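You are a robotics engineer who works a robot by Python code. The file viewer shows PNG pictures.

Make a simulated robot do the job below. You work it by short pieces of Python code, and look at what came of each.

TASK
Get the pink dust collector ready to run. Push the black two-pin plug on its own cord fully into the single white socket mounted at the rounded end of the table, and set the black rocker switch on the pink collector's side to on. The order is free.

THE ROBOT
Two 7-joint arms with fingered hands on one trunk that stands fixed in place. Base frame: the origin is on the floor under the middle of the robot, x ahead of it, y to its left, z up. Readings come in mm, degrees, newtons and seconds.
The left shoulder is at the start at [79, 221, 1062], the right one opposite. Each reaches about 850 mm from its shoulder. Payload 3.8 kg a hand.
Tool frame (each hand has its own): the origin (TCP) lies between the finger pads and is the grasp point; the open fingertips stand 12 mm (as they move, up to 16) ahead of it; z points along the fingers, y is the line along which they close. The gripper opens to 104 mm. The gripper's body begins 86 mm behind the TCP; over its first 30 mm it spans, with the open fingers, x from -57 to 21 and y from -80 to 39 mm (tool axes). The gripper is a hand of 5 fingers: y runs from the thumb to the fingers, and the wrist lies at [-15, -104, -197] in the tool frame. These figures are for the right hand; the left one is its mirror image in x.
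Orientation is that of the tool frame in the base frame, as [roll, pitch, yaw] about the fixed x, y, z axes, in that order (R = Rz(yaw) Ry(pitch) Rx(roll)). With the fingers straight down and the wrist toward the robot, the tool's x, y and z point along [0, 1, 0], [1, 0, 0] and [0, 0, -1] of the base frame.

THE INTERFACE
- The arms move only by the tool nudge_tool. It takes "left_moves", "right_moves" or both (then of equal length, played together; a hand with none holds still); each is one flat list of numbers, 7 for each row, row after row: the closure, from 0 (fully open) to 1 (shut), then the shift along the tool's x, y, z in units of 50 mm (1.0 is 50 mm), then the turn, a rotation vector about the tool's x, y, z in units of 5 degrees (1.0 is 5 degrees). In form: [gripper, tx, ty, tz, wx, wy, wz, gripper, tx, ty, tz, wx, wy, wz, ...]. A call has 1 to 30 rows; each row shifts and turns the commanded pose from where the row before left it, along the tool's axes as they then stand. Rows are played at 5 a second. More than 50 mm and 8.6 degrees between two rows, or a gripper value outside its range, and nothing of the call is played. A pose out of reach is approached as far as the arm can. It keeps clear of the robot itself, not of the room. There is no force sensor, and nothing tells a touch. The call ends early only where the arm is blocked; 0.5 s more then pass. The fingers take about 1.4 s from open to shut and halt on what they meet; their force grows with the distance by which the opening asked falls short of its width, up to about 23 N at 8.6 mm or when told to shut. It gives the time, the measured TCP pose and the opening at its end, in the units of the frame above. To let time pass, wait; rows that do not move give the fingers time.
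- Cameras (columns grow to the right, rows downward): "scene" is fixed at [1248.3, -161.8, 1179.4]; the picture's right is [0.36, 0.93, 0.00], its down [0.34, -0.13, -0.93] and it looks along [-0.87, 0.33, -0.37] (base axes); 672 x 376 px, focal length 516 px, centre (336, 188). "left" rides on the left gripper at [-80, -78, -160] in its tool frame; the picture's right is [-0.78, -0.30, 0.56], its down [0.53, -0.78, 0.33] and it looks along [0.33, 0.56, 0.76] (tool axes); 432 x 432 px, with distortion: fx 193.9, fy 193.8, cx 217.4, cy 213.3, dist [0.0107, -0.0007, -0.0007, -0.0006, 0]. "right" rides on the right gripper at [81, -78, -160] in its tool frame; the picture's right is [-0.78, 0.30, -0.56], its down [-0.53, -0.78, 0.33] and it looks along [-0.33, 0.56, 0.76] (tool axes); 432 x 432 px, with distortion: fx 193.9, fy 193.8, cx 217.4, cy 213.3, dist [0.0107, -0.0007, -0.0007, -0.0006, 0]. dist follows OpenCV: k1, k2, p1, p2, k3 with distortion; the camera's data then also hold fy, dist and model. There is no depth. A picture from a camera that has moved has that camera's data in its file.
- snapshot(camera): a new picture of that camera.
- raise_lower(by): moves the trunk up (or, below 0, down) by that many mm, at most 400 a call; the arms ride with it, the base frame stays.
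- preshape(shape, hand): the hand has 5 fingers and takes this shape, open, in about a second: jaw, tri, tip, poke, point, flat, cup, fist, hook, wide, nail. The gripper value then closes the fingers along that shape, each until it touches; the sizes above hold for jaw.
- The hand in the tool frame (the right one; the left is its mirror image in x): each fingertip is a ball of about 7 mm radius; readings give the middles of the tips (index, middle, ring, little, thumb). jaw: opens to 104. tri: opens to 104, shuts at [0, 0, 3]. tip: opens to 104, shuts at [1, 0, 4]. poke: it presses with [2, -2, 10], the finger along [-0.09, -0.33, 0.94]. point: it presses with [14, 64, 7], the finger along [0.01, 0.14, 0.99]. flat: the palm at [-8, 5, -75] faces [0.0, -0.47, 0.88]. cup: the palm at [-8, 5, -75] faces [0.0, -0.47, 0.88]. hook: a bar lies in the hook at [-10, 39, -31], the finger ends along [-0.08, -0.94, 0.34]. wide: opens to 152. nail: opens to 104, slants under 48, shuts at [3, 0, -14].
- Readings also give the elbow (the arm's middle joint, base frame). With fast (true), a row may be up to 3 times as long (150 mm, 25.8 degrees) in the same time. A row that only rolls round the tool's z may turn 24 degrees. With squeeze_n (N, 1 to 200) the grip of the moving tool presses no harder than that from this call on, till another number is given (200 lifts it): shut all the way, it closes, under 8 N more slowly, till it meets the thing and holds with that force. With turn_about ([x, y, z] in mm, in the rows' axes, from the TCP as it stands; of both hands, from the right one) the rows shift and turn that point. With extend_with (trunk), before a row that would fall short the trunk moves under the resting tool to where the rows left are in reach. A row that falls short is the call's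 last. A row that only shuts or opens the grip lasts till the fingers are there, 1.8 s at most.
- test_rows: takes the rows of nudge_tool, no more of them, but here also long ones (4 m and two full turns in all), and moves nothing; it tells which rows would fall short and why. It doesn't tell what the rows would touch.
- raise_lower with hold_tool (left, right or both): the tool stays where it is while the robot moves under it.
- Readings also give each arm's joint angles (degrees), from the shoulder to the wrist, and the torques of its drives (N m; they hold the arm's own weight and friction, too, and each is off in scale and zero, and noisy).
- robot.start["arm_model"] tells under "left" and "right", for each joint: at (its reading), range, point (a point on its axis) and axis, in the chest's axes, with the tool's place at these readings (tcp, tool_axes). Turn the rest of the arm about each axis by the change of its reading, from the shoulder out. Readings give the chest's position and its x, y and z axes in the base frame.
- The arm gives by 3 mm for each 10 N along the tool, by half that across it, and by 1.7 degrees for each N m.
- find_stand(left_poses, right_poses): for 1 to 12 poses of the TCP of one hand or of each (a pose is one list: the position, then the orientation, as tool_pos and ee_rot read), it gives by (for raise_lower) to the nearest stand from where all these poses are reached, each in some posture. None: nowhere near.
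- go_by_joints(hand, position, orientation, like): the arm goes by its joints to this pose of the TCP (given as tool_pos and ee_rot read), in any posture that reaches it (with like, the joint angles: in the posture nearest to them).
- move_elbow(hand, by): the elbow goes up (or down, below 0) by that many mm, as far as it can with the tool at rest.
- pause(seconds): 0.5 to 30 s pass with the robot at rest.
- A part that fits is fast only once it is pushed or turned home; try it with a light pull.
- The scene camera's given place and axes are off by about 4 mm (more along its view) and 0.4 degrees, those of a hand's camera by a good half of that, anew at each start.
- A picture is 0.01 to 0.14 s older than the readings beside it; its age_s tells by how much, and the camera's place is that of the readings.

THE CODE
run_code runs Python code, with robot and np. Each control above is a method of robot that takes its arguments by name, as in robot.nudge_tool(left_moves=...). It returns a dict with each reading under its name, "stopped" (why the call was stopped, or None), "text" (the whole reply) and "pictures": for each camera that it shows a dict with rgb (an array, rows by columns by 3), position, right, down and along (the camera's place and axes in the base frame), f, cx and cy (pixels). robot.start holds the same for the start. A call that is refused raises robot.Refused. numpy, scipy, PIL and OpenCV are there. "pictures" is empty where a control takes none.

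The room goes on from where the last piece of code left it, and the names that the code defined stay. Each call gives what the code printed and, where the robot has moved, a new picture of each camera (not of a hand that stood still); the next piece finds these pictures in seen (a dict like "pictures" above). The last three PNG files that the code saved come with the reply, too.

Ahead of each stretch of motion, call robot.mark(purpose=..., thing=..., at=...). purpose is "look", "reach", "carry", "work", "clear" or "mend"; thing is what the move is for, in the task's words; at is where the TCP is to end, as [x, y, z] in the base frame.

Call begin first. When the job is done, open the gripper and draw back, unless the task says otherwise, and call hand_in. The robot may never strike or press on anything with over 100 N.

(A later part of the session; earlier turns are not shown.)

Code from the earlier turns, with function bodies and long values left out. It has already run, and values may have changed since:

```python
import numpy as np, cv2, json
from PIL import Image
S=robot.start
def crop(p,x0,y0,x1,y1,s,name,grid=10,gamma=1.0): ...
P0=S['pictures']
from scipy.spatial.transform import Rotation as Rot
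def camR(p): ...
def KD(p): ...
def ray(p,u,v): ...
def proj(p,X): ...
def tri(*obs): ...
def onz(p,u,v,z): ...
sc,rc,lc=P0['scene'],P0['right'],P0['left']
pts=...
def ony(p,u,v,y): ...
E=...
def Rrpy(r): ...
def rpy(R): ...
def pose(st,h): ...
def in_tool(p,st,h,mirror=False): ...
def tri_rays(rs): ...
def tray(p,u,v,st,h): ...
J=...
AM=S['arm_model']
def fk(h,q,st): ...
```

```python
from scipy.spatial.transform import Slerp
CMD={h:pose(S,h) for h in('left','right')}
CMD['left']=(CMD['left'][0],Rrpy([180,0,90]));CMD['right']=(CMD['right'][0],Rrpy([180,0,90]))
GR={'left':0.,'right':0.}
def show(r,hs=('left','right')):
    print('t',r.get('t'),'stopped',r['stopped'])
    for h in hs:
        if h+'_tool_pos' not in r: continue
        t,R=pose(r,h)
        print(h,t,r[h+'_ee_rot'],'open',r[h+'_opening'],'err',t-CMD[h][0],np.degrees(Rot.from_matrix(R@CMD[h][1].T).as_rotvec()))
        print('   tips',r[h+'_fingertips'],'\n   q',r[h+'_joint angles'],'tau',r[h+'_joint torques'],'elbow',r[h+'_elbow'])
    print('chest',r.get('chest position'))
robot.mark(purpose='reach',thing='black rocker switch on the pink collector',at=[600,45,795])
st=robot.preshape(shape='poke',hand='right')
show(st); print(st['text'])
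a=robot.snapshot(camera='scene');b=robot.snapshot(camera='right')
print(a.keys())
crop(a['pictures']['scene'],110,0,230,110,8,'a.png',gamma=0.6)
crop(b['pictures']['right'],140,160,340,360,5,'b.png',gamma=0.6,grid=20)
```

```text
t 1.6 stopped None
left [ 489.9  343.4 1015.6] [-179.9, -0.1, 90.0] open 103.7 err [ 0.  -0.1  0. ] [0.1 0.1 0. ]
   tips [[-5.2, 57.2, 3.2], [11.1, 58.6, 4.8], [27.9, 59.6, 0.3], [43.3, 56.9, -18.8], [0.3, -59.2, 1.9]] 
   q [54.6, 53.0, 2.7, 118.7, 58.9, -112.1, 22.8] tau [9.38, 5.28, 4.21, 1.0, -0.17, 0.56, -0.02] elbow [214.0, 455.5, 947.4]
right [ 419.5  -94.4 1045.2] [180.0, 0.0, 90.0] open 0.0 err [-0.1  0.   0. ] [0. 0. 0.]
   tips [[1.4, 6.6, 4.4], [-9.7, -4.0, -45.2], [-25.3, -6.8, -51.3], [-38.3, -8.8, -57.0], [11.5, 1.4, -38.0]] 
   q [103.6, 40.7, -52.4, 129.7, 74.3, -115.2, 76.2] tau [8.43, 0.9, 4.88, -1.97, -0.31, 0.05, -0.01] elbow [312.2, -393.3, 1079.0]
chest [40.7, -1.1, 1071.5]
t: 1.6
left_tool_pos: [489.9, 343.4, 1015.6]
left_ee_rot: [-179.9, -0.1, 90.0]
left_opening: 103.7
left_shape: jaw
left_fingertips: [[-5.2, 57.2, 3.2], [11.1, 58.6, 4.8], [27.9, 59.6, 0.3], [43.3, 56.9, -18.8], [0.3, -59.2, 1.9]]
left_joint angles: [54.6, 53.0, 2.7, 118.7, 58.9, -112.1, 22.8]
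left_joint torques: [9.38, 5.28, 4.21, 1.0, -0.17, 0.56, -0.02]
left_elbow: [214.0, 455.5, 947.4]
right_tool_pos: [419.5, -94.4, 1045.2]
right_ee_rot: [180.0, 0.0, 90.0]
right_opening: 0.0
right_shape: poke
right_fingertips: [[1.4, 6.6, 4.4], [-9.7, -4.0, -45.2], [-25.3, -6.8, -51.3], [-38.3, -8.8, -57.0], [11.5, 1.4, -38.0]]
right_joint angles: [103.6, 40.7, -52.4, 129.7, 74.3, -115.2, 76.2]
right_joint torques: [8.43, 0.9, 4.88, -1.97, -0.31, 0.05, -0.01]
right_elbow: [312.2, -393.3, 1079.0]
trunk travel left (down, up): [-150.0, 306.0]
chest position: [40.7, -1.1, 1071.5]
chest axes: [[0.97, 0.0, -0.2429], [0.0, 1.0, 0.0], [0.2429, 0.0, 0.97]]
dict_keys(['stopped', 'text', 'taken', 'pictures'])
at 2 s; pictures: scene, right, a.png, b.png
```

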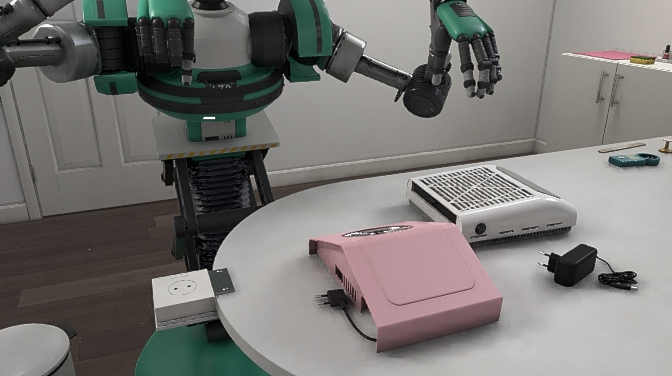

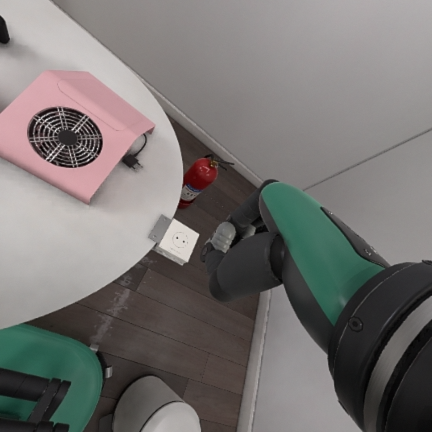

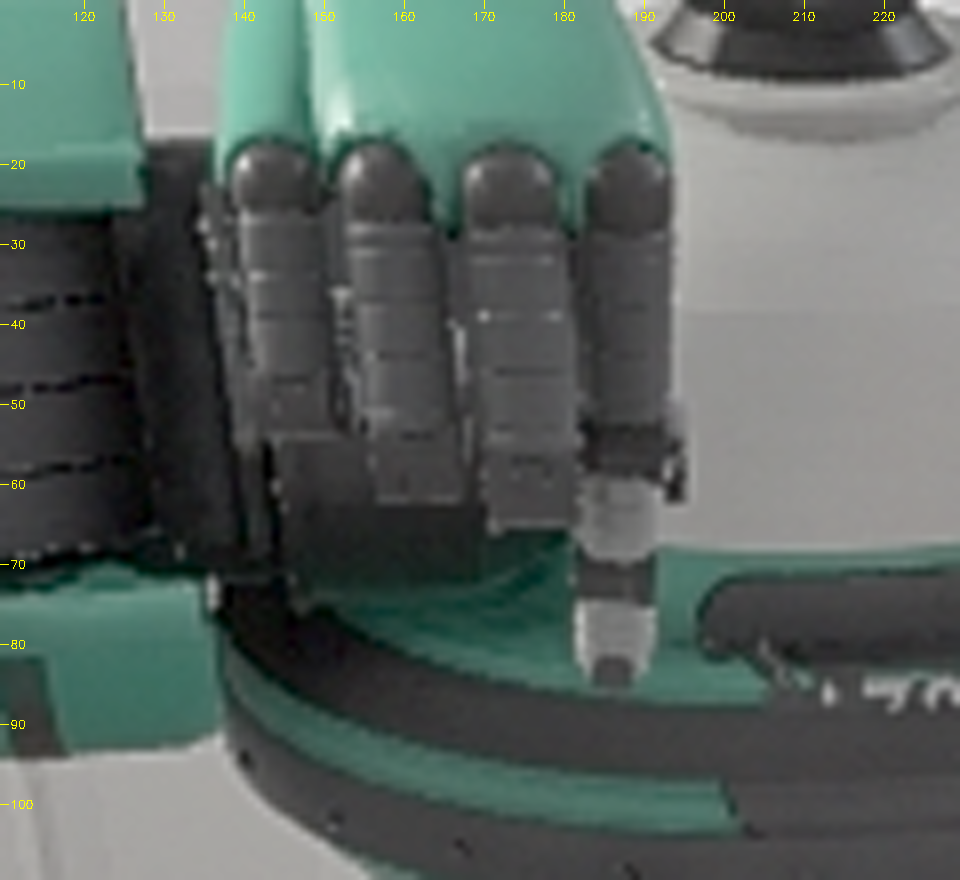

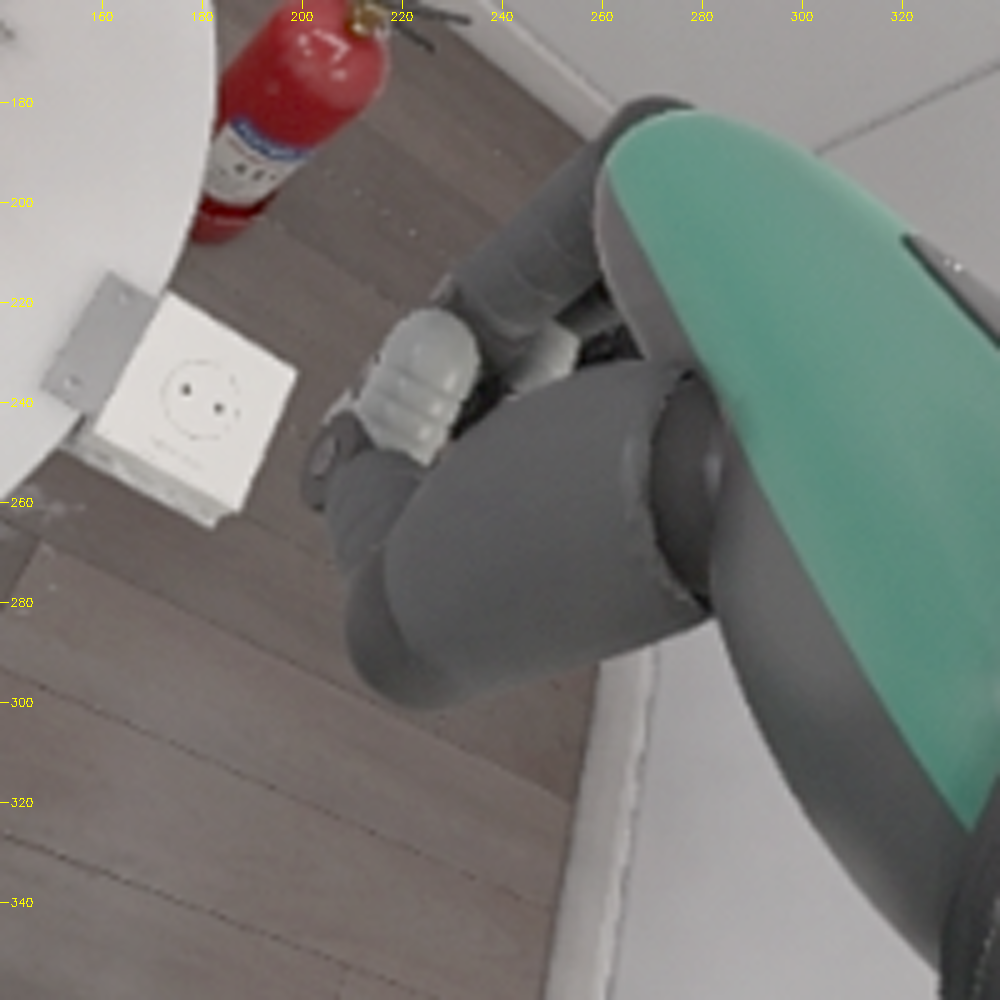

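```python
def seg(a,b,r0,r1=None,n=7):
    r1=r0 if r1 is None else r1
    return [(*(np.array(a)*(1-s)+np.array(b)*s),r0*(1-s)+r1*s) for s in np.linspace(0,1,n)]
def chain(ps,rs):
    o=[]
    for i in range(len(ps)-1): o+=seg(ps[i],ps[i+1],rs[i],rs[i+1])
    return o
PALM=seg((10,25,-88),(0,-45,-140),13,24)+seg((-46,18,-88),(-30,-45,-140),12,24)+seg((-18,30,-88),(-15,-45,-140),13,24)+seg((-15,-62,-145),(-15,-104,-197),36,42)
CAM=[(85,-85,-170,25)]
CURL=chain([(-10,35,-85),(-10,24,-36),(-10,-3,-32),(-9.7,-4,-45)],[10,10,9,7])+chain([(-31,31,-86),(-28,20,-41),(-26,-6,-38),(-25,-7,-51)],[10,10,8,7])+chain([(-48,21,-86),(-43,13,-51),(-40,-8,-45),(-38,-9,-57)],[9,9,8,7])
POKE={'index':chain([(11.6,30,-84),(6,25,-39),(3,15,-13)],[10,10,8.5]),'curl':CURL,'thumb':chain([(12,-28,-97),(5,-42,-52),(5,-17,-28),(11.5,1.4,-38)],[16,13,11,8]),'palm':PALM,'cam':CAM}
ZT=750.5
def roofz(x): return np.interp(x,[503,657,776],[779,844,790])
RX=np.arange(503,777,2.);RP=np.c_[RX,roofz(RX)]
def dbox(P,c,R,h):
    q=np.abs((P-c)@R)-h; return np.linalg.norm(np.maximum(q,0),axis=1)+np.minimum(q.max(1),0)
def env(P):
    d={}
    d['table']=P[:,2]-ZT
    dxz=np.min(np.linalg.norm(P[:,None,[0,2]]-(RP-[0,1.5])[None],axis=2),axis=1)-1.5
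    d['roof']=np.hypot(np.maximum(dxz,0),np.maximum(72-P[:,1],0))
    d['wall']=np.hypot(np.maximum(87.7-P[:,1],0),np.maximum(P[:,2]-roofz(P[:,0]),0))
    d['plug']=dbox(P,np.array([652,58,757.5]),Rrpy([0,0,-10]),np.array([18,22,7]))
    return d
def clear(H,t,R,keys=None):
    out={}
    for n,s in H.items():
        s=np.array(s);P=s[:,:3]@R.T+t
        for k,v in env(P).items():
            if keys and k not in keys: continue
            m=(v-s[:,3]).min()
            if k not in out or m<out[k][0]: out[k]=(round(float(m),1),n)
    return out
R0=Rrpy([180,0,90])
def Rw(ax,d): return Rot.from_euler(ax,d,degrees=True).as_matrix()
tip=np.array([1.4,6.6,4.4])
for lean in (45,50,55,60):
  for yaw in (0,-10,-20):
    for roll in (0,-15,15):
        R=Rw('z',yaw)@Rw('x',lean)@R0@Rw('z',roll)
        t=np.array([598,81,766])-R@tip
        print(lean,yaw,roll,clear(POKE,t,R))
def path_rows(h,wps,grips=None,vmax=40,wmax=7.5,nmin=2,n=None,start=None,ease=True):
    # wps: list of (t,R); smooth path from the commanded pose through them
    t0,Rr0=start or CMD[h]
    T=[t0]+[np.array(w[0],float) for w in wps];Rs=[Rr0]+[w[1] for w in wps]
    L=[max(np.linalg.norm(T[i+1]-T[i])/vmax,np.degrees(Rot.from_matrix(Rs[i].T@Rs[i+1]).magnitude())/wmax,1e-3) for i in range(len(wps))]
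    s=np.r_[0,np.cumsum(L)]
    from scipy.interpolate import PchipInterpolator
    from scipy.spatial.transform import RotationSpline
    f=PchipInterpolator(s,np.array(T)) if len(T)>2 else (lambda x:np.array([np.interp(x,s,np.array(T)[:,k]) for k in range(3)]).T)
    sl=Slerp(s,Rot.from_matrix(np.array(Rs)))
    N=n or max(nmin,int(np.ceil(s[-1]+(1.5 if ease else 0))))
    w=np.ones(N)
    if ease and N>=4: w[0]=0.55;w[-1]=0.35;w[-2]=0.75
    u=np.clip(np.cumsum(w)/w.sum()*s[-1],0,s[-1])
    TT=f(u);RR=sl(u).as_matrix()
    g=np.interp(u,s,[GR[h]]+list(grips)) if grips is not None else np.full(N,GR[h])
    rows=[];tp,Rp=t0,Rr0
    for k in range(N):
        rows+=[float(g[k])]+list(Rp.T@(TT[k]-tp)/50)+list(np.degrees(Rot.from_matrix(Rp.T@RR[k]).as_rotvec())/5)
        tp,Rp=TT[k],RR[k]
    return [float(x) for x in rows],list(zip(TT,RR))
def go(left=None,right=None,lg=None,rg=None,test=False,kw={},**o):
    global st
    A={};N=0
    for h,w,g in(('left',left,lg),('right',right,rg)):
        if w is not None: N=max(N,len(path_rows(h,w,g,**o)[1]))
    o=dict(o);o['n']=N
    for h,w,g in(('left',left,lg),('right',right,rg)):
        if w is not None: A[h+'_moves']=path_rows(h,w,g,**o)[0]
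    if test:
        r=robot.test_rows(**A);print(N,r['text']);return r
    st=robot.nudge_tool(**A,**kw)
    for h,w,g in(('left',left,lg),('right',right,rg)):
        if w is not None:
            CMD[h]=(np.array(w[-1][0],float),w[-1][1])
            if g is not None: GR[h]=g[-1]
    show(st,[h for h,w in(('left',left),('right',right)) if w is not None]);return st
Rs=Rw('z',-10)@Rw('x',52)@R0
go(right=[(np.array([595,30,800])-Rs@tip,Rs),(np.array([598,81,766])-Rs@tip,Rs)],test=True)
```

```text
45 0 0 {'table': (13.2, 'curl'), 'roof': (5.6, 'thumb'), 'wall': (9.4, 'index'), 'plug': (15.6, 'curl')}
45 0 -15 {'table': (11.5, 'curl'), 'roof': (10.1, 'thumb'), 'wall': (7.9, 'index'), 'plug': (11.5, 'curl')}
45 0 15 {'table': (14.2, 'curl'), 'roof': (-0.7, 'thumb'), 'wall': (10.9, 'index'), 'plug': (16.7, 'curl')}
45 -10 0 {'table': (13.2, 'curl'), 'roof': (-0.1, 'thumb'), 'wall': (10.7, 'index'), 'plug': (21.0, 'curl')}
45 -10 -15 {'table': (11.5, 'curl'), 'roof': (7.3, 'thumb'), 'wall': (9.1, 'index'), 'plug': (18.5, 'curl')}
45 -10 15 {'table': (14.2, 'curl'), 'roof': (-5.9, 'thumb'), 'wall': (7.8, 'thumb'), 'plug': (22.0, 'curl')}
45 -20 0 {'table': (13.2, 'curl'), 'roof': (-6.6, 'thumb'), 'wall': (6.8, 'thumb'), 'plug': (26.1, 'curl')}
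45 -20 -15 {'table': (11.5, 'curl'), 'roof': (0.6, 'thumb'), 'wall': (9.9, 'index'), 'plug': (26.0, 'curl')}
45 -20 15 {'table': (14.2, 'curl'), 'roof': (-11.7, 'thumb'), 'wall': (3.4, 'thumb'), 'plug': (27.1, 'index')}
50 0 0 {'table': (7.5, 'curl'), 'roof': (8.6, 'thumb'), 'wall': (10.5, 'index'), 'plug': (14.0, 'curl')}
50 0 -15 {'table': (5.7, 'curl'), 'roof': (13.7, 'thumb'), 'wall': (9.1, 'index'), 'plug': (9.0, 'curl')}
50 0 15 {'table': (8.0, 'curl'), 'roof': (2.5, 'thumb'), 'wall': (11.9, 'index'), 'plug': (14.3, 'curl')}
50 -10 0 {'table': (7.5, 'curl'), 'roof': (3.0, 'thumb'), 'wall': (11.8, 'index'), 'plug': (18.9, 'curl')}
50 -10 -15 {'table': (5.7, 'curl'), 'roof': (10.2, 'thumb'), 'wall': (10.3, 'index'), 'plug': (16.9, 'curl')}
50 -10 15 {'table': (8.0, 'curl'), 'roof': (-2.8, 'thumb'), 'wall': (10.3, 'thumb'), 'plug': (20.3, 'curl')}
50 -20 0 {'table': (7.5, 'curl'), 'roof': (-3.6, 'thumb'), 'wall': (8.8, 'thumb'), 'plug': (24.7, 'curl')}
50 -20 -15 {'table': (5.7, 'curl'), 'roof': (3.4, 'thumb'), 'wall': (11.1, 'index'), 'plug': (24.3, 'curl')}
50 -20 15 {'table': (8.0, 'curl'), 'roof': (-8.9, 'thumb'), 'wall': (5.8, 'thumb'), 'plug': (26.6, 'index')}
55 0 0 {'table': (1.9, 'curl'), 'roof': (11.7, 'thumb'), 'wall': (11.5, 'index'), 'plug': (11.6, 'curl')}
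55 0 -15 {'table': (-0.0, 'curl'), 'roof': (17.3, 'thumb'), 'wall': (10.3, 'index'), 'plug': (7.1, 'curl')}
55 0 15 {'table': (1.8, 'curl'), 'roof': (5.8, 'thumb'), 'wall': (12.8, 'index'), 'plug': (12.1, 'curl')}
55 -10 0 {'table': (1.9, 'curl'), 'roof': (6.1, 'thumb'), 'wall': (12.8, 'index'), 'plug': (17.0, 'curl')}
55 -10 -15 {'table': (-0.0, 'curl'), 'roof': (13.1, 'thumb'), 'wall': (11.5, 'index'), 'plug': (15.7, 'curl')}
55 -10 15 {'table': (1.8, 'curl'), 'roof': (0.4, 'thumb'), 'wall': (12.6, 'thumb'), 'plug': (18.8, 'curl')}
55 -20 0 {'table': (1.9, 'curl'), 'roof': (-0.9, 'thumb'), 'wall': (10.6, 'thumb'), 'plug': (23.4, 'curl')}
55 -20 -15 {'table': (-0.0, 'curl'), 'roof': (6.3, 'thumb'), 'wall': (12.2, 'index'), 'plug': (22.8, 'curl')}
55 -20 15 {'table': (1.8, 'curl'), 'roof': (-5.9, 'thumb'), 'wall': (8.0, 'thumb'), 'plug': (25.9, 'curl')}
60 0 0 {'table': (-4.3, 'curl'), 'roof': (14.6, 'thumb'), 'wall': (12.5, 'index'), 'plug': (9.2, 'curl')}
60 0 -15 {'table': (-5.7, 'curl'), 'roof': (20.4, 'thumb'), 'wall': (11.4, 'index'), 'plug': (5.9, 'curl')}
60 0 15 {'table': (-4.4, 'curl'), 'roof': (8.9, 'thumb'), 'wall': (13.6, 'index'), 'plug': (10.4, 'curl')}
60 -10 0 {'table': (-4.3, 'curl'), 'roof': (9.1, 'thumb'), 'wall': (13.7, 'index'), 'plug': (15.4, 'curl')}
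60 -10 -15 {'table': (-5.7, 'curl'), 'roof': (15.8, 'thumb'), 'wall': (12.5, 'index'), 'plug': (15.0, 'curl')}
60 -10 15 {'table': (-4.4, 'curl'), 'roof': (3.5, 'thumb'), 'wall': (14.8, 'index'), 'plug': (17.7, 'curl')}
60 -20 0 {'table': (-4.3, 'curl'), 'roof': (1.9, 'thumb'), 'wall': (12.3, 'thumb'), 'plug': (22.4, 'curl')}
60 -20 -15 {'table': (-5.7, 'curl'), 'roof': (9.2, 'thumb'), 'wall': (13.2, 'index'), 'plug': (21.4, 'curl')}
60 -20 15 {'table': (-4.4, 'curl'), 'roof': (-2.9, 'thumb'), 'wall': (10.1, 'thumb'), 'plug': (25.1, 'index')}
12 every row is in reach
right fingertips at the last pose, as now bent (base frame): [[598.0, 81.0, 766.0], [580.0, 38.0, 789.0], [575.0, 24.0, 781.0], [571.0, 12.0, 774.0], [589.0, 55.0, 801.0]]
at 2 s; pictures: scene
```

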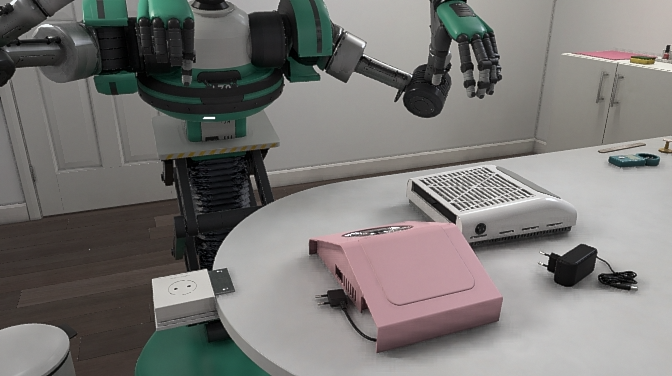

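```python
Rs=Rw('x',47)@R0@Rw('z',-12)
W=[(np.array([575,-10,850])-Rs@tip,Rw('x',42)@R0@Rw('z',-11)),(np.array([598,40,778])-Rs@tip,Rs)]
rows,pp=path_rows('right',W)
for t,R in pp: print(t,clear(POKE,t,R))
robot.mark(purpose='reach',thing='black rocker switch on the pink collector',at=W[-1][0].tolist())
st=go(right=W)
def snap(c): return robot.snapshot(camera=c)['pictures'][c]
r1=snap('right');s1=snap('scene');st1=st
print(proj(r1,[[606,87,766],[652,60,757]]))
crop(r1,130,170,240,290,8,'a.png',gamma=0.6)
crop(s1,240,190,380,330,7,'b.png',gamma=0.6)
```

```text
[ 435.52  -91.48 1030.77] {'table': (285.0, 'index'), 'roof': (301.1, 'index'), 'wall': (310.0, 'index'), 'plug': (347.9, 'index')}
[ 462.62  -84.36 1004.26] {'table': (258.8, 'index'), 'roof': (268.7, 'index'), 'wall': (285.0, 'index'), 'plug': (311.8, 'index')}
[487.3  -75.15 977.42] {'table': (232.3, 'index'), 'roof': (236.2, 'index'), 'wall': (258.8, 'index'), 'plug': (276.1, 'index')}
[509.54 -64.18 950.3 ] {'table': (205.3, 'index'), 'roof': (203.8, 'index'), 'wall': (224.7, 'index'), 'plug': (240.7, 'index')}
[529.32 -51.75 922.9 ] {'table': (177.9, 'index'), 'roof': (171.8, 'index'), 'wall': (190.8, 'index'), 'plug': (205.7, 'index')}
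[546.6  -38.18 895.27] {'table': (150.2, 'index'), 'roof': (140.6, 'index'), 'wall': (158.0, 'index'), 'plug': (171.1, 'index')}
[561.35 -23.8  867.43] {'table': (118.7, 'curl'), 'roof': (110.8, 'index'), 'wall': (127.2, 'index'), 'plug': (136.8, 'index')}
[573.6   -8.44 839.38] {'table': (86.2, 'curl'), 'roof': (83.4, 'index'), 'wall': (99.2, 'index'), 'plug': (102.8, 'index')}
[583.6   10.88 810.82] {'table': (55.5, 'curl'), 'roof': (57.7, 'index'), 'wall': (73.4, 'index'), 'plug': (67.4, 'index')}
[589.54  27.15 789.15] {'table': (32.2, 'curl'), 'roof': (43.7, 'index'), 'wall': (57.3, 'index'), 'plug': (41.2, 'index')}
[591.84  34.91 779.  ] {'table': (21.4, 'curl'), 'roof': (40.7, 'index'), 'wall': (49.7, 'index'), 'plug': (29.9, 'index')}
t 4.2 stopped None
right [592.4  34.9 780.7] [167.5, -45.6, 107.5] open 0.0 err [ 0.56 -0.01  1.7 ] [-0.08  0.02  0.24]
   tips [[3.4, 1.6, 3.4], [-8.9, -4.5, -46.9], [-25.5, -6.7, -55.3], [-36.4, -8.6, -61.5], [5.9, -3.0, -41.2]] 
   q [59.8, 36.6, -62.7, 96.7, 51.6, -28.4, 58.1] tau [9.61, 1.68, 5.67, 7.13, 0.03, 0.64, 0.07] elbow [270.2, -374.3, 896.4]
chest [41.0, -1.0, 1071.1]
[[184.09 235.21]
 [222.01 220.19]]
at 4 s; pictures: scene, right, a.png, b.png
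```

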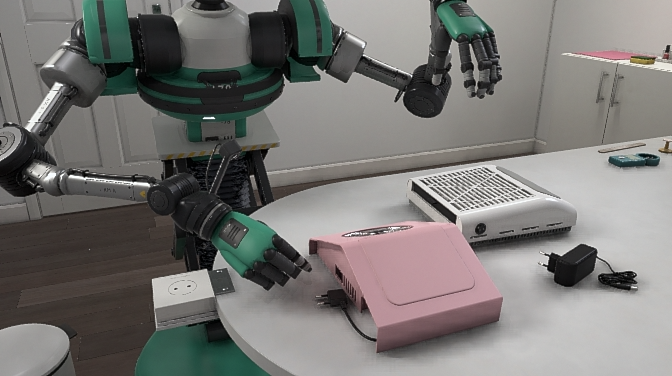

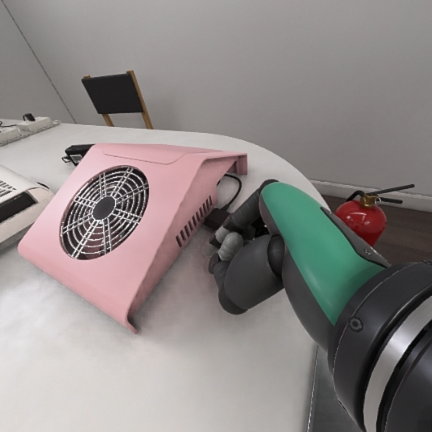

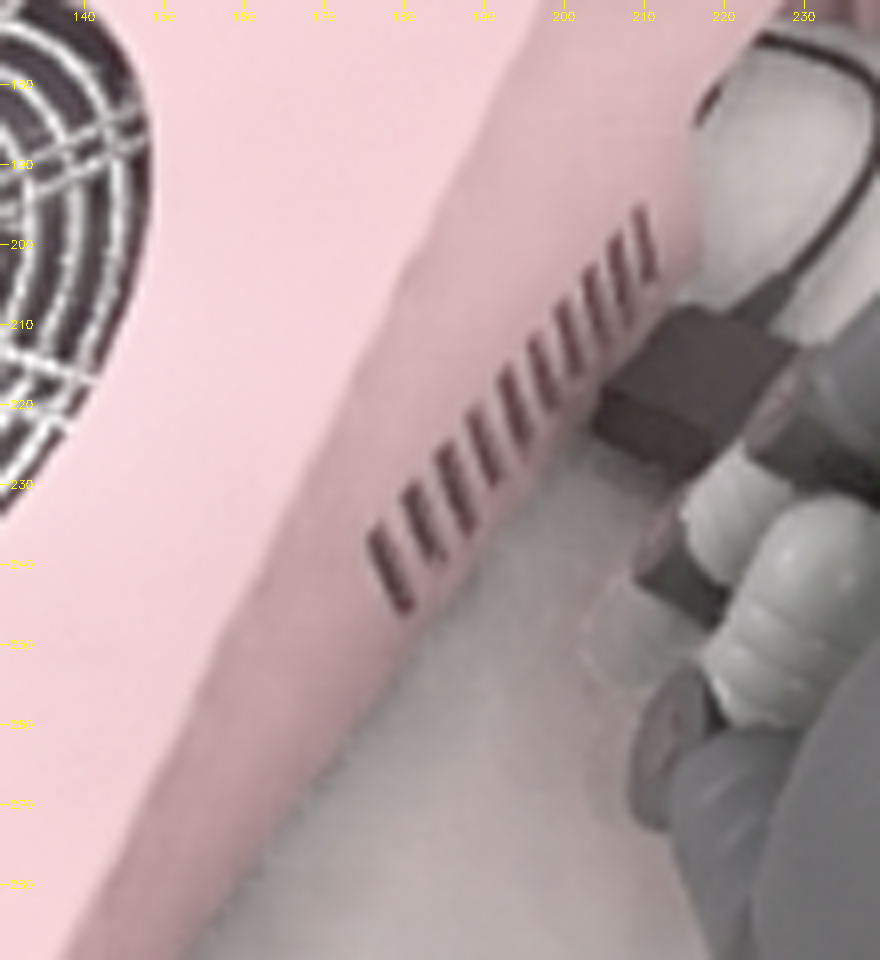

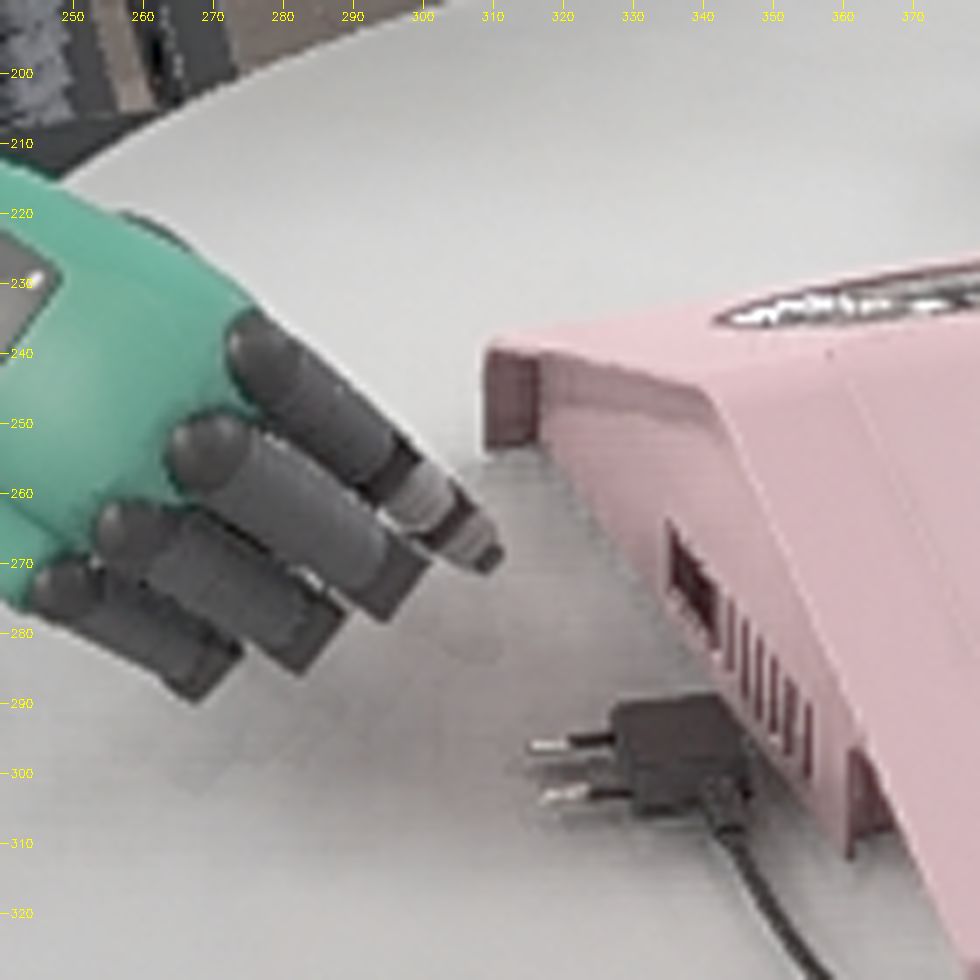

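```python
crop(s1,390,150,590,330,5,'a.png',gamma=0.8,grid=20)
crop(lc,190,130,360,380,4,'b.png',gamma=0.8,grid=20)
crop(r1,0,120,260,340,4,'c.png',gamma=0.8,grid=20)
print(tri((sc,503,297),(lc,262,150),(rc,88,72)))
print(tri((sc,455,223),(rc,45,70)))
print(tri((sc,411,221),(lc,329,243)))
print(onz(sc,499,320,750.5),onz(lc,329,245,750.5))
```

```text
(array([777.7, 254.6, 789.1]), [[-1.5, 1.0], [-0.1, 0.2], [-0.4, -1.2]])
(array([655.13, 254.49, 844.01]), [[-1.0, 0.9], [-0.9, -1.4]])
(array([507.4 , 258.52, 782.97]), [[-3.6, 0.1], [-4.1, 0.0]])
[774.13 258.7  750.5 ] [508.69 254.17 750.5 ]
at 4 s; pictures: a.png, b.png, c.png
```

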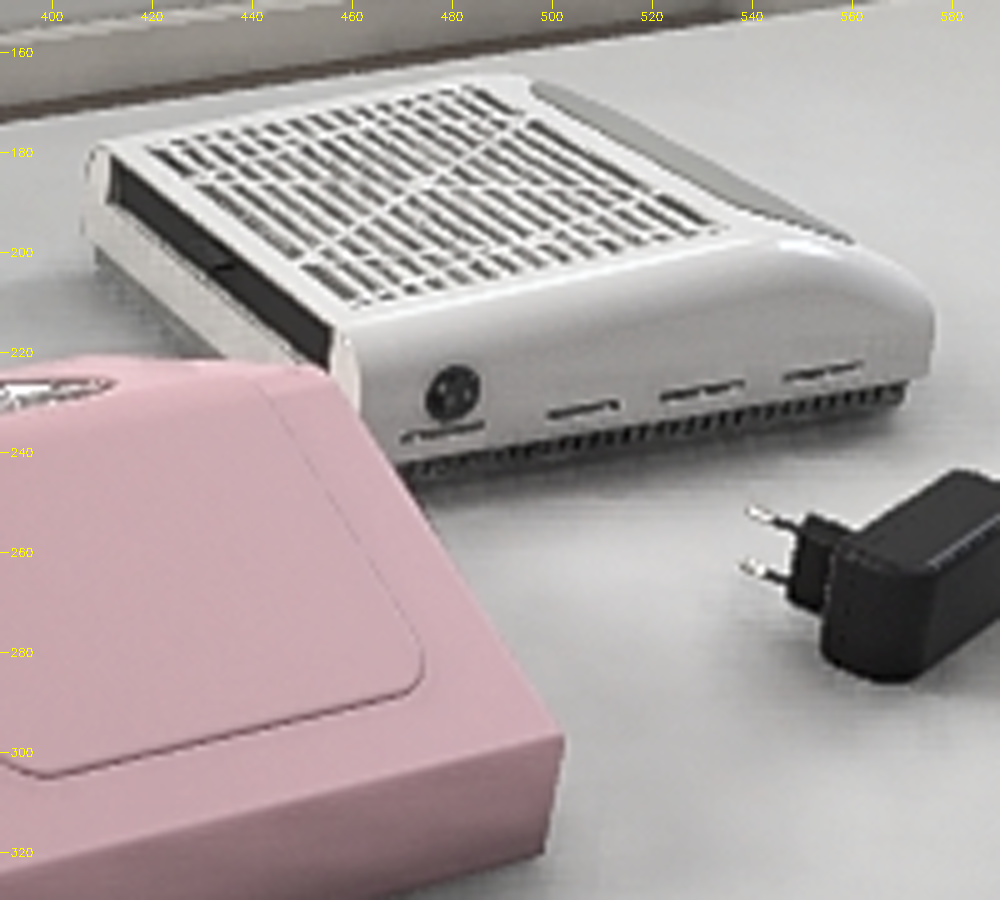

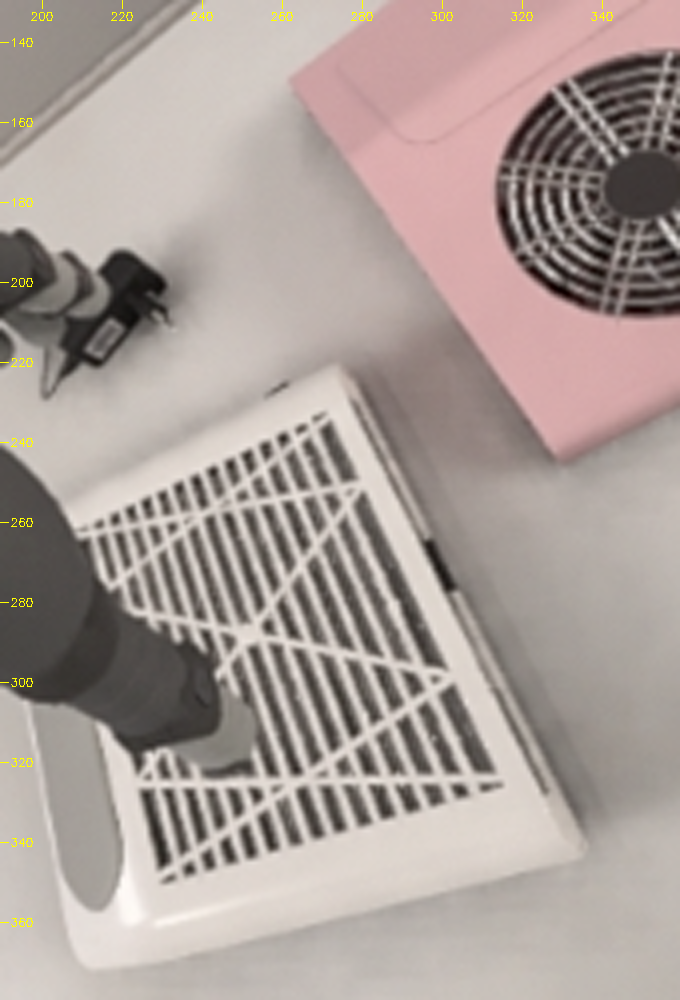

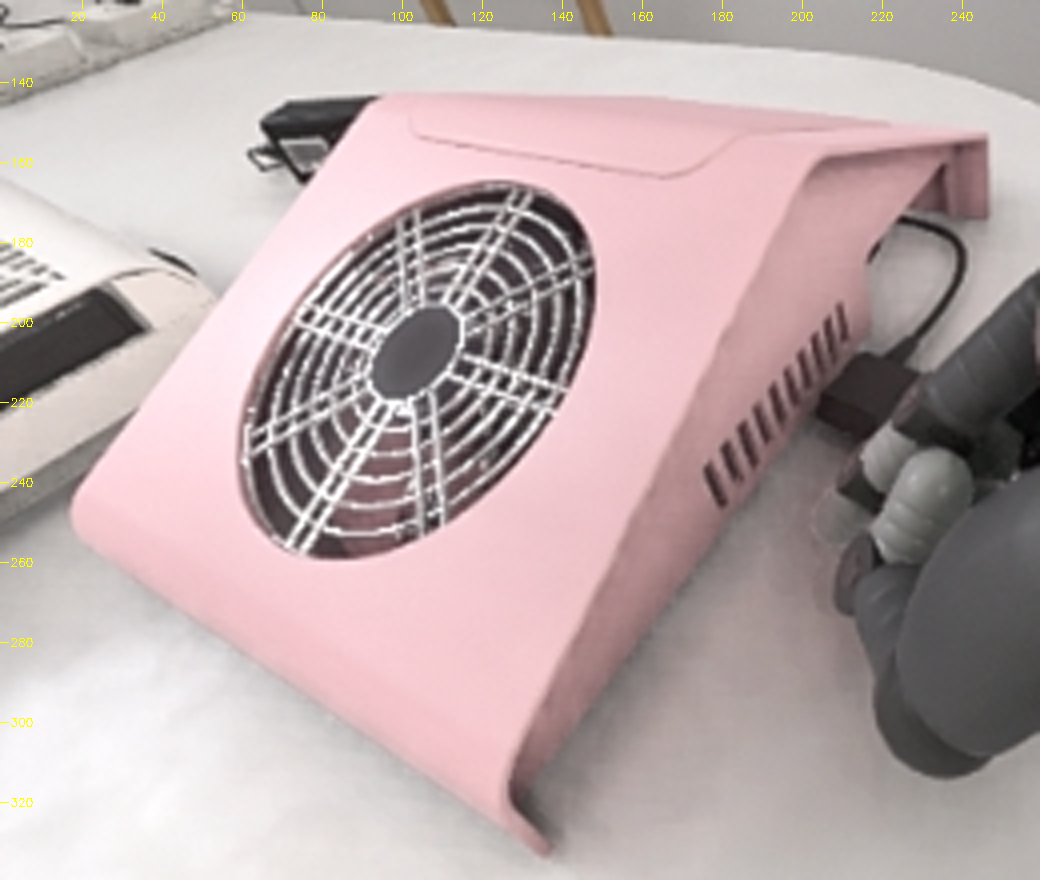

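```python
print('white near top corner',tri((sc,459,215),(lc,273,224)))
print('white far top corner',tri((sc,409,178),(lc,332,341)))
print('white grid corner',tri((sc,461,210.5),(lc,271,232.5)))
print('white knob',tri((sc,480,228),(lc,259,226.5)))
print('white bottom',onz(sc,470,246,750.5),onz(sc,570,230,750.5),onz(sc,409,205,750.5))
print('adapter pins',tri((sc,539,252),(lc,233,212),(r1,62,158)),tri((sc,538,263),(lc,228,205),(r1,63,162)))
print('adapter',onz(sc,556,284,750.5),onz(sc,572,286,750.5),onz(sc,595,270,750.5),onz(sc,582,244,790))
def draw(p,lines,x0,y0,x1,y1,s,name,gamma=0.6,dots=(),ret=False,grid=10):
    crop(p,x0,y0,x1,y1,s,name,gamma=gamma,grid=grid);im=np.array(Image.open(name))
    for a,b,c in lines:
        q=(proj(p,[a,b])-[x0,y0]+0.5)*s-0.5
        cv2.line(im,tuple(np.round(q[0]*16).astype(int).tolist()),tuple(np.round(q[1]*16).astype(int).tolist()),c,1,cv2.LINE_AA,4)
    for a,c in dots:
        q=(proj(p,[a])[0]-[x0,y0]+0.5)*s-0.5
        cv2.circle(im,tuple(np.round(q).astype(int).tolist()),3,c,-1)
    Image.fromarray(im).save(name)
    return im
def plug_lines(o,Rp,Wd=35,Ln=25,Th=14,sr=(17,18)):
    # Rp columns: w (to the cord side), b (to the back), n ; o = middle of the front face
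    L=[];f=lambda *v:o+Rp@np.array(v,float)
    for a in(-1,1):
        for c in(-1,1): L.append((f(a*Wd/2,0,c*Th/2),f(a*Wd/2,Ln,c*Th/2),(0,255,0)))
        for b in(0,Ln):
            L.append((f(a*Wd/2,b,-Th/2),f(a*Wd/2,b,Th/2),(0,255,0)));L.append((f(-Wd/2,b,a*Th/2),f(Wd/2,b,a*Th/2),(0,255,0)))
        L.append((f(a*9.5,0,0),f(a*9.5,-19,0),(255,0,0)))
    L.append((f(Wd/2,sr[0],0),f(Wd/2+sr[1],sr[0],0),(0,128,255)))
    return L
po=np.array([651.5,55,757.3]);pR=Rw('z',-10)
L=plug_lines(po,pR)
draw(s1,L,308,280,358,320,20,'a.png',gamma=0.5,grid=5)
draw(r1,L,195,195,245,240,20,'b.png',gamma=0.5,grid=5)
draw(rc,L,115,145,150,178,26,'c.png',gamma=0.5,grid=5)
```

```text
white near top corner (array([576.3 , 317.8 , 814.62]), [[-0.2, 0.1], [-0.2, -0.0]])
white far top corner (array([377.17, 328.4 , 810.92]), [[-0.9, 0.1], [-1.4, -0.3]])
white grid corner (array([563.05, 329.71, 815.37]), [[-0.6, 0.2], [-0.6, -0.0]])
white knob (array([596.76, 348.94, 794.27]), [[0.2, -0.1], [0.2, 0.0]])
white bottom [577.25 346.86 750.5 ] [590.15 559.08 750.5 ] [377.94 333.5  750.5 ]
adapter pins (array([671.81, 401.75, 787.34]), [[-3.7, -6.2], [-3.1, 1.7], [9.2, 3.2]]) (array([681.97, 401.25, 781.84]), [[0.9, -11.3], [1.8, 6.2], [14.7, -0.8]])
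adapter [729.46 398.3  750.5 ] [742.66 417.02 750.5 ] [718.74 487.45 750.5 ] [697.58 472.54 790.  ]
at 4 s; pictures: a.png, b.png, c.png
```

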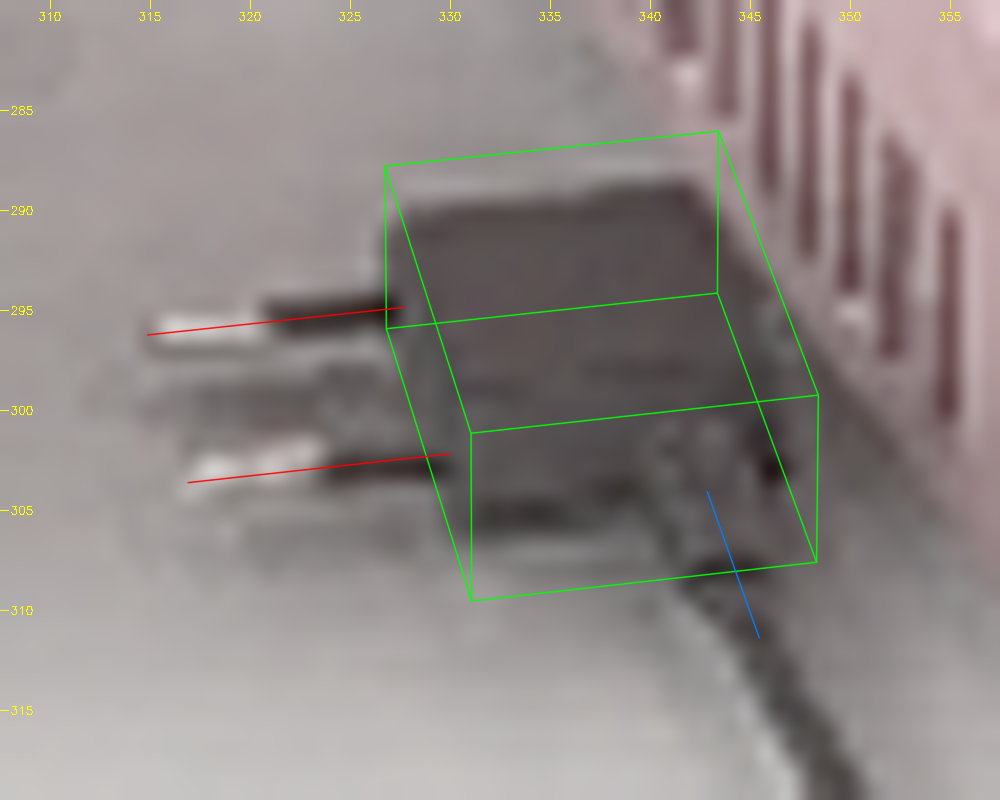

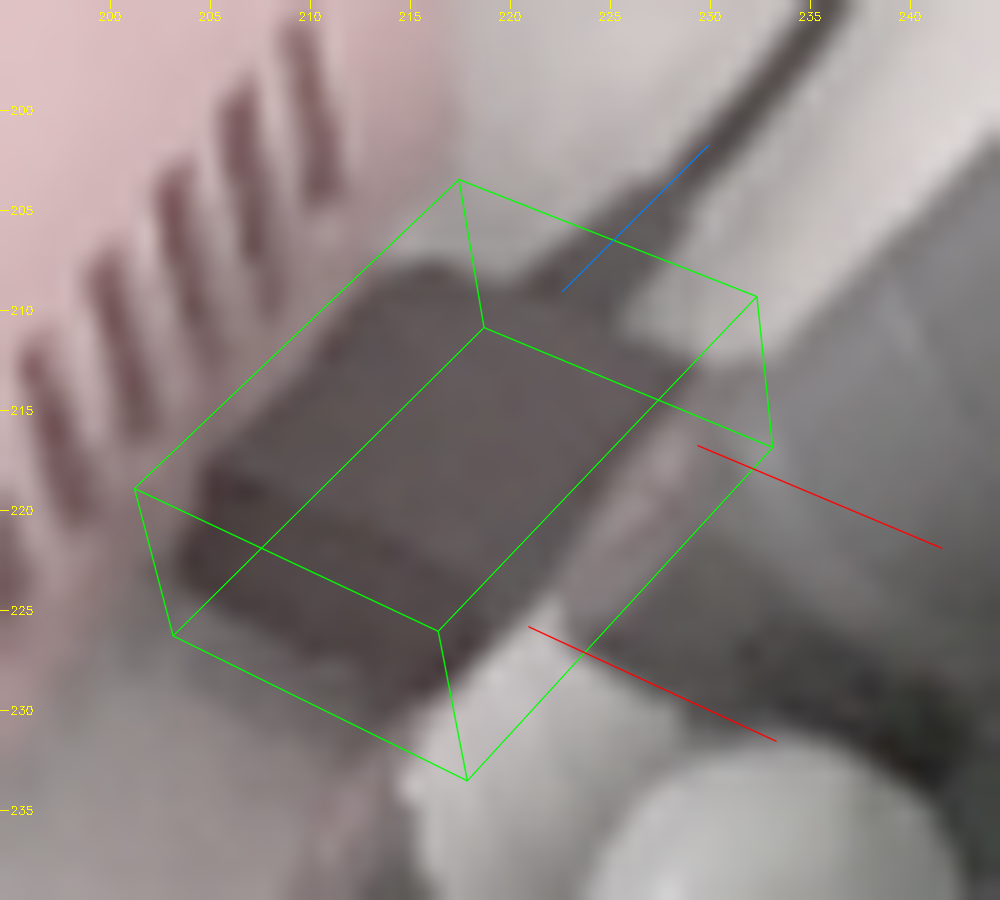

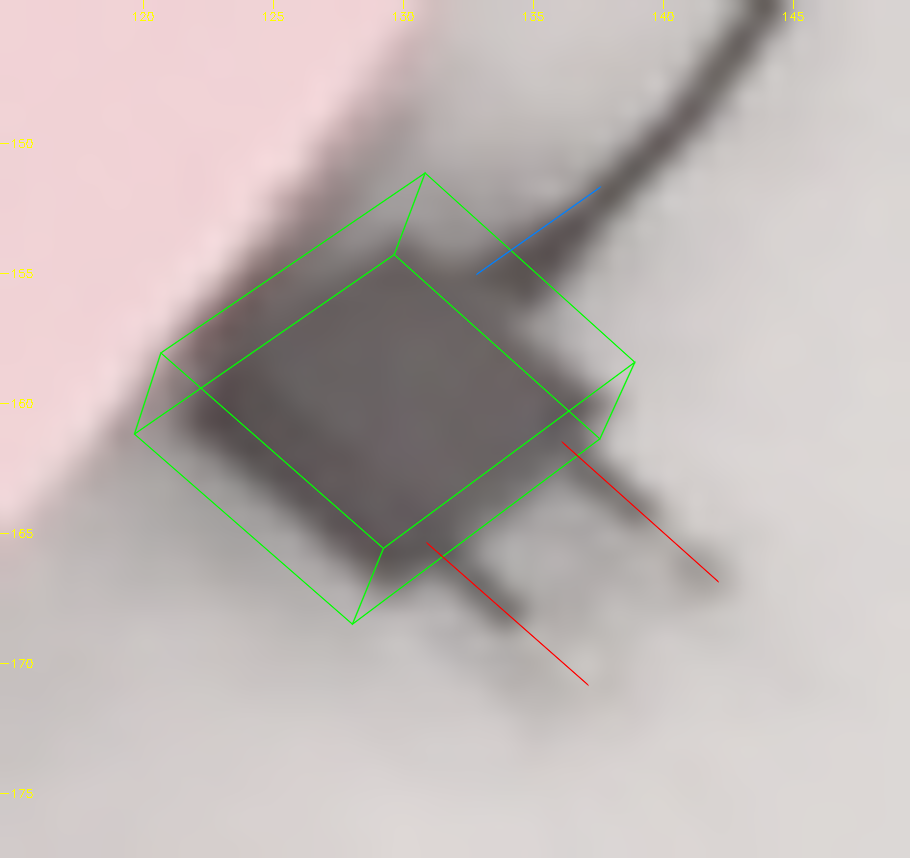

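```python
def plug_lines(o,Rp,Wd=34,Wt=25,Ln=23,Th=13.4,sr=(15.5,12),fl=1.0,pins=True):
    L=[];f=lambda *v:o+Rp@np.array(v,float)
    sec=[(Wd/2,fl),(Wt/2,Th/2),(-Wt/2,Th/2),(-Wd/2,fl),(-Wd/2,-fl),(-Wt/2,-Th/2),(Wt/2,-Th/2),(Wd/2,-fl)]
    for i,(a,c) in enumerate(sec):
        a2,c2=sec[(i+1)%8]
        L.append((f(a,0,c),f(a,Ln,c),(0,255,0)))
        for b in(0,Ln): L.append((f(a,b,c),f(a2,b,c2),(0,255,0)))
    for a in(-1,1): L.append((f(a*9.5,0,0),f(a*9.2,-19,0),(255,0,0)))
    L.append((f(Wd/2,sr[0],0),f(Wd/2+sr[1],sr[0],0),(0,128,255)))
    return L
po=np.array([651.3,55.3,757.0]);pR=Rw('z',-10)
L=plug_lines(po,pR,Wd=32,Wt=24)
draw(s1,L,308,280,358,320,20,'a.png',gamma=0.5,grid=5)
draw(r1,L,195,195,245,240,20,'b.png',gamma=0.5,grid=5)
draw(rc,L,115,145,150,178,26,'c.png',gamma=0.5,grid=5)
def TIP(op):
    k=op/104.;l=lambda a,b:np.array(a)*(1-k)+np.array(b)*k
    return {'index':chain([(11.6,30,-84),l((6,25,-39),(8.5,45,-41)),l((3,15,-13),(7.6,54.6,-16)),l((2,7,3.5),(6,59,3))],[10,10,8.5,7]),'curl':CURL,
    'thumb':chain([(12,-28,-97),l((7,-25,-48),(7,-45,-53)),l((2,-18,-15),(1,-53,-19)),l((0,-7,3),(0,-59,2))],[16,13,10,7]),'palm':PALM,'cam':CAM}
for lean in (10,15,20,25,30,35):
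  for yaw in (-10,-14):
    R=Rw('z',yaw)@Rw('x',lean)@R0
    t=po+pR@[0,5,1]-R@[2,0,3.3]
    print(lean,yaw,clear(TIP(50),t,R,['roof','wall']),clear({'c':CURL},t,R,['table','plug']))
Rr=Rs
print('open here',clear(TIP(104),*CMD['right']))
```

```text
10 -10 {'roof': (-2.5, 'thumb'), 'wall': (12.8, 'thumb')} {'table': (31.2, 'c'), 'plug': (17.2, 'c')}
10 -14 {'roof': (-4.8, 'thumb'), 'wall': (10.4, 'thumb')} {'table': (31.2, 'c'), 'plug': (17.2, 'c')}
15 -10 {'roof': (3.3, 'thumb'), 'wall': (17.0, 'thumb')} {'table': (29.5, 'c'), 'plug': (15.5, 'c')}
15 -14 {'roof': (0.9, 'thumb'), 'wall': (14.6, 'thumb')} {'table': (29.5, 'c'), 'plug': (15.5, 'c')}
20 -10 {'roof': (8.5, 'thumb'), 'wall': (17.0, 'thumb')} {'table': (27.6, 'c'), 'plug': (13.6, 'c')}
20 -14 {'roof': (6.0, 'thumb'), 'wall': (14.8, 'thumb')} {'table': (27.6, 'c'), 'plug': (13.6, 'c')}
25 -10 {'roof': (13.7, 'thumb'), 'wall': (17.0, 'thumb')} {'table': (25.0, 'c'), 'plug': (11.5, 'c')}
25 -14 {'roof': (11.1, 'thumb'), 'wall': (14.8, 'thumb')} {'table': (25.0, 'c'), 'plug': (11.5, 'c')}
30 -10 {'roof': (18.5, 'thumb'), 'wall': (17.0, 'thumb')} {'table': (20.3, 'c'), 'plug': (9.5, 'c')}
30 -14 {'roof': (15.9, 'thumb'), 'wall': (14.8, 'thumb')} {'table': (20.3, 'c'), 'plug': (9.4, 'c')}
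35 -10 {'roof': (22.9, 'thumb'), 'wall': (17.0, 'thumb')} {'table': (15.0, 'c'), 'plug': (7.6, 'c')}
35 -14 {'roof': (20.3, 'thumb'), 'wall': (14.8, 'thumb')} {'table': (15.0, 'c'), 'plug': (7.5, 'c')}
open here {'table': (11.2, 'thumb'), 'roof': (37.8, 'index'), 'wall': (31.2, 'index'), 'plug': (18.7, 'index')}
at 4 s; pictures: a.png, b.png, c.png
```

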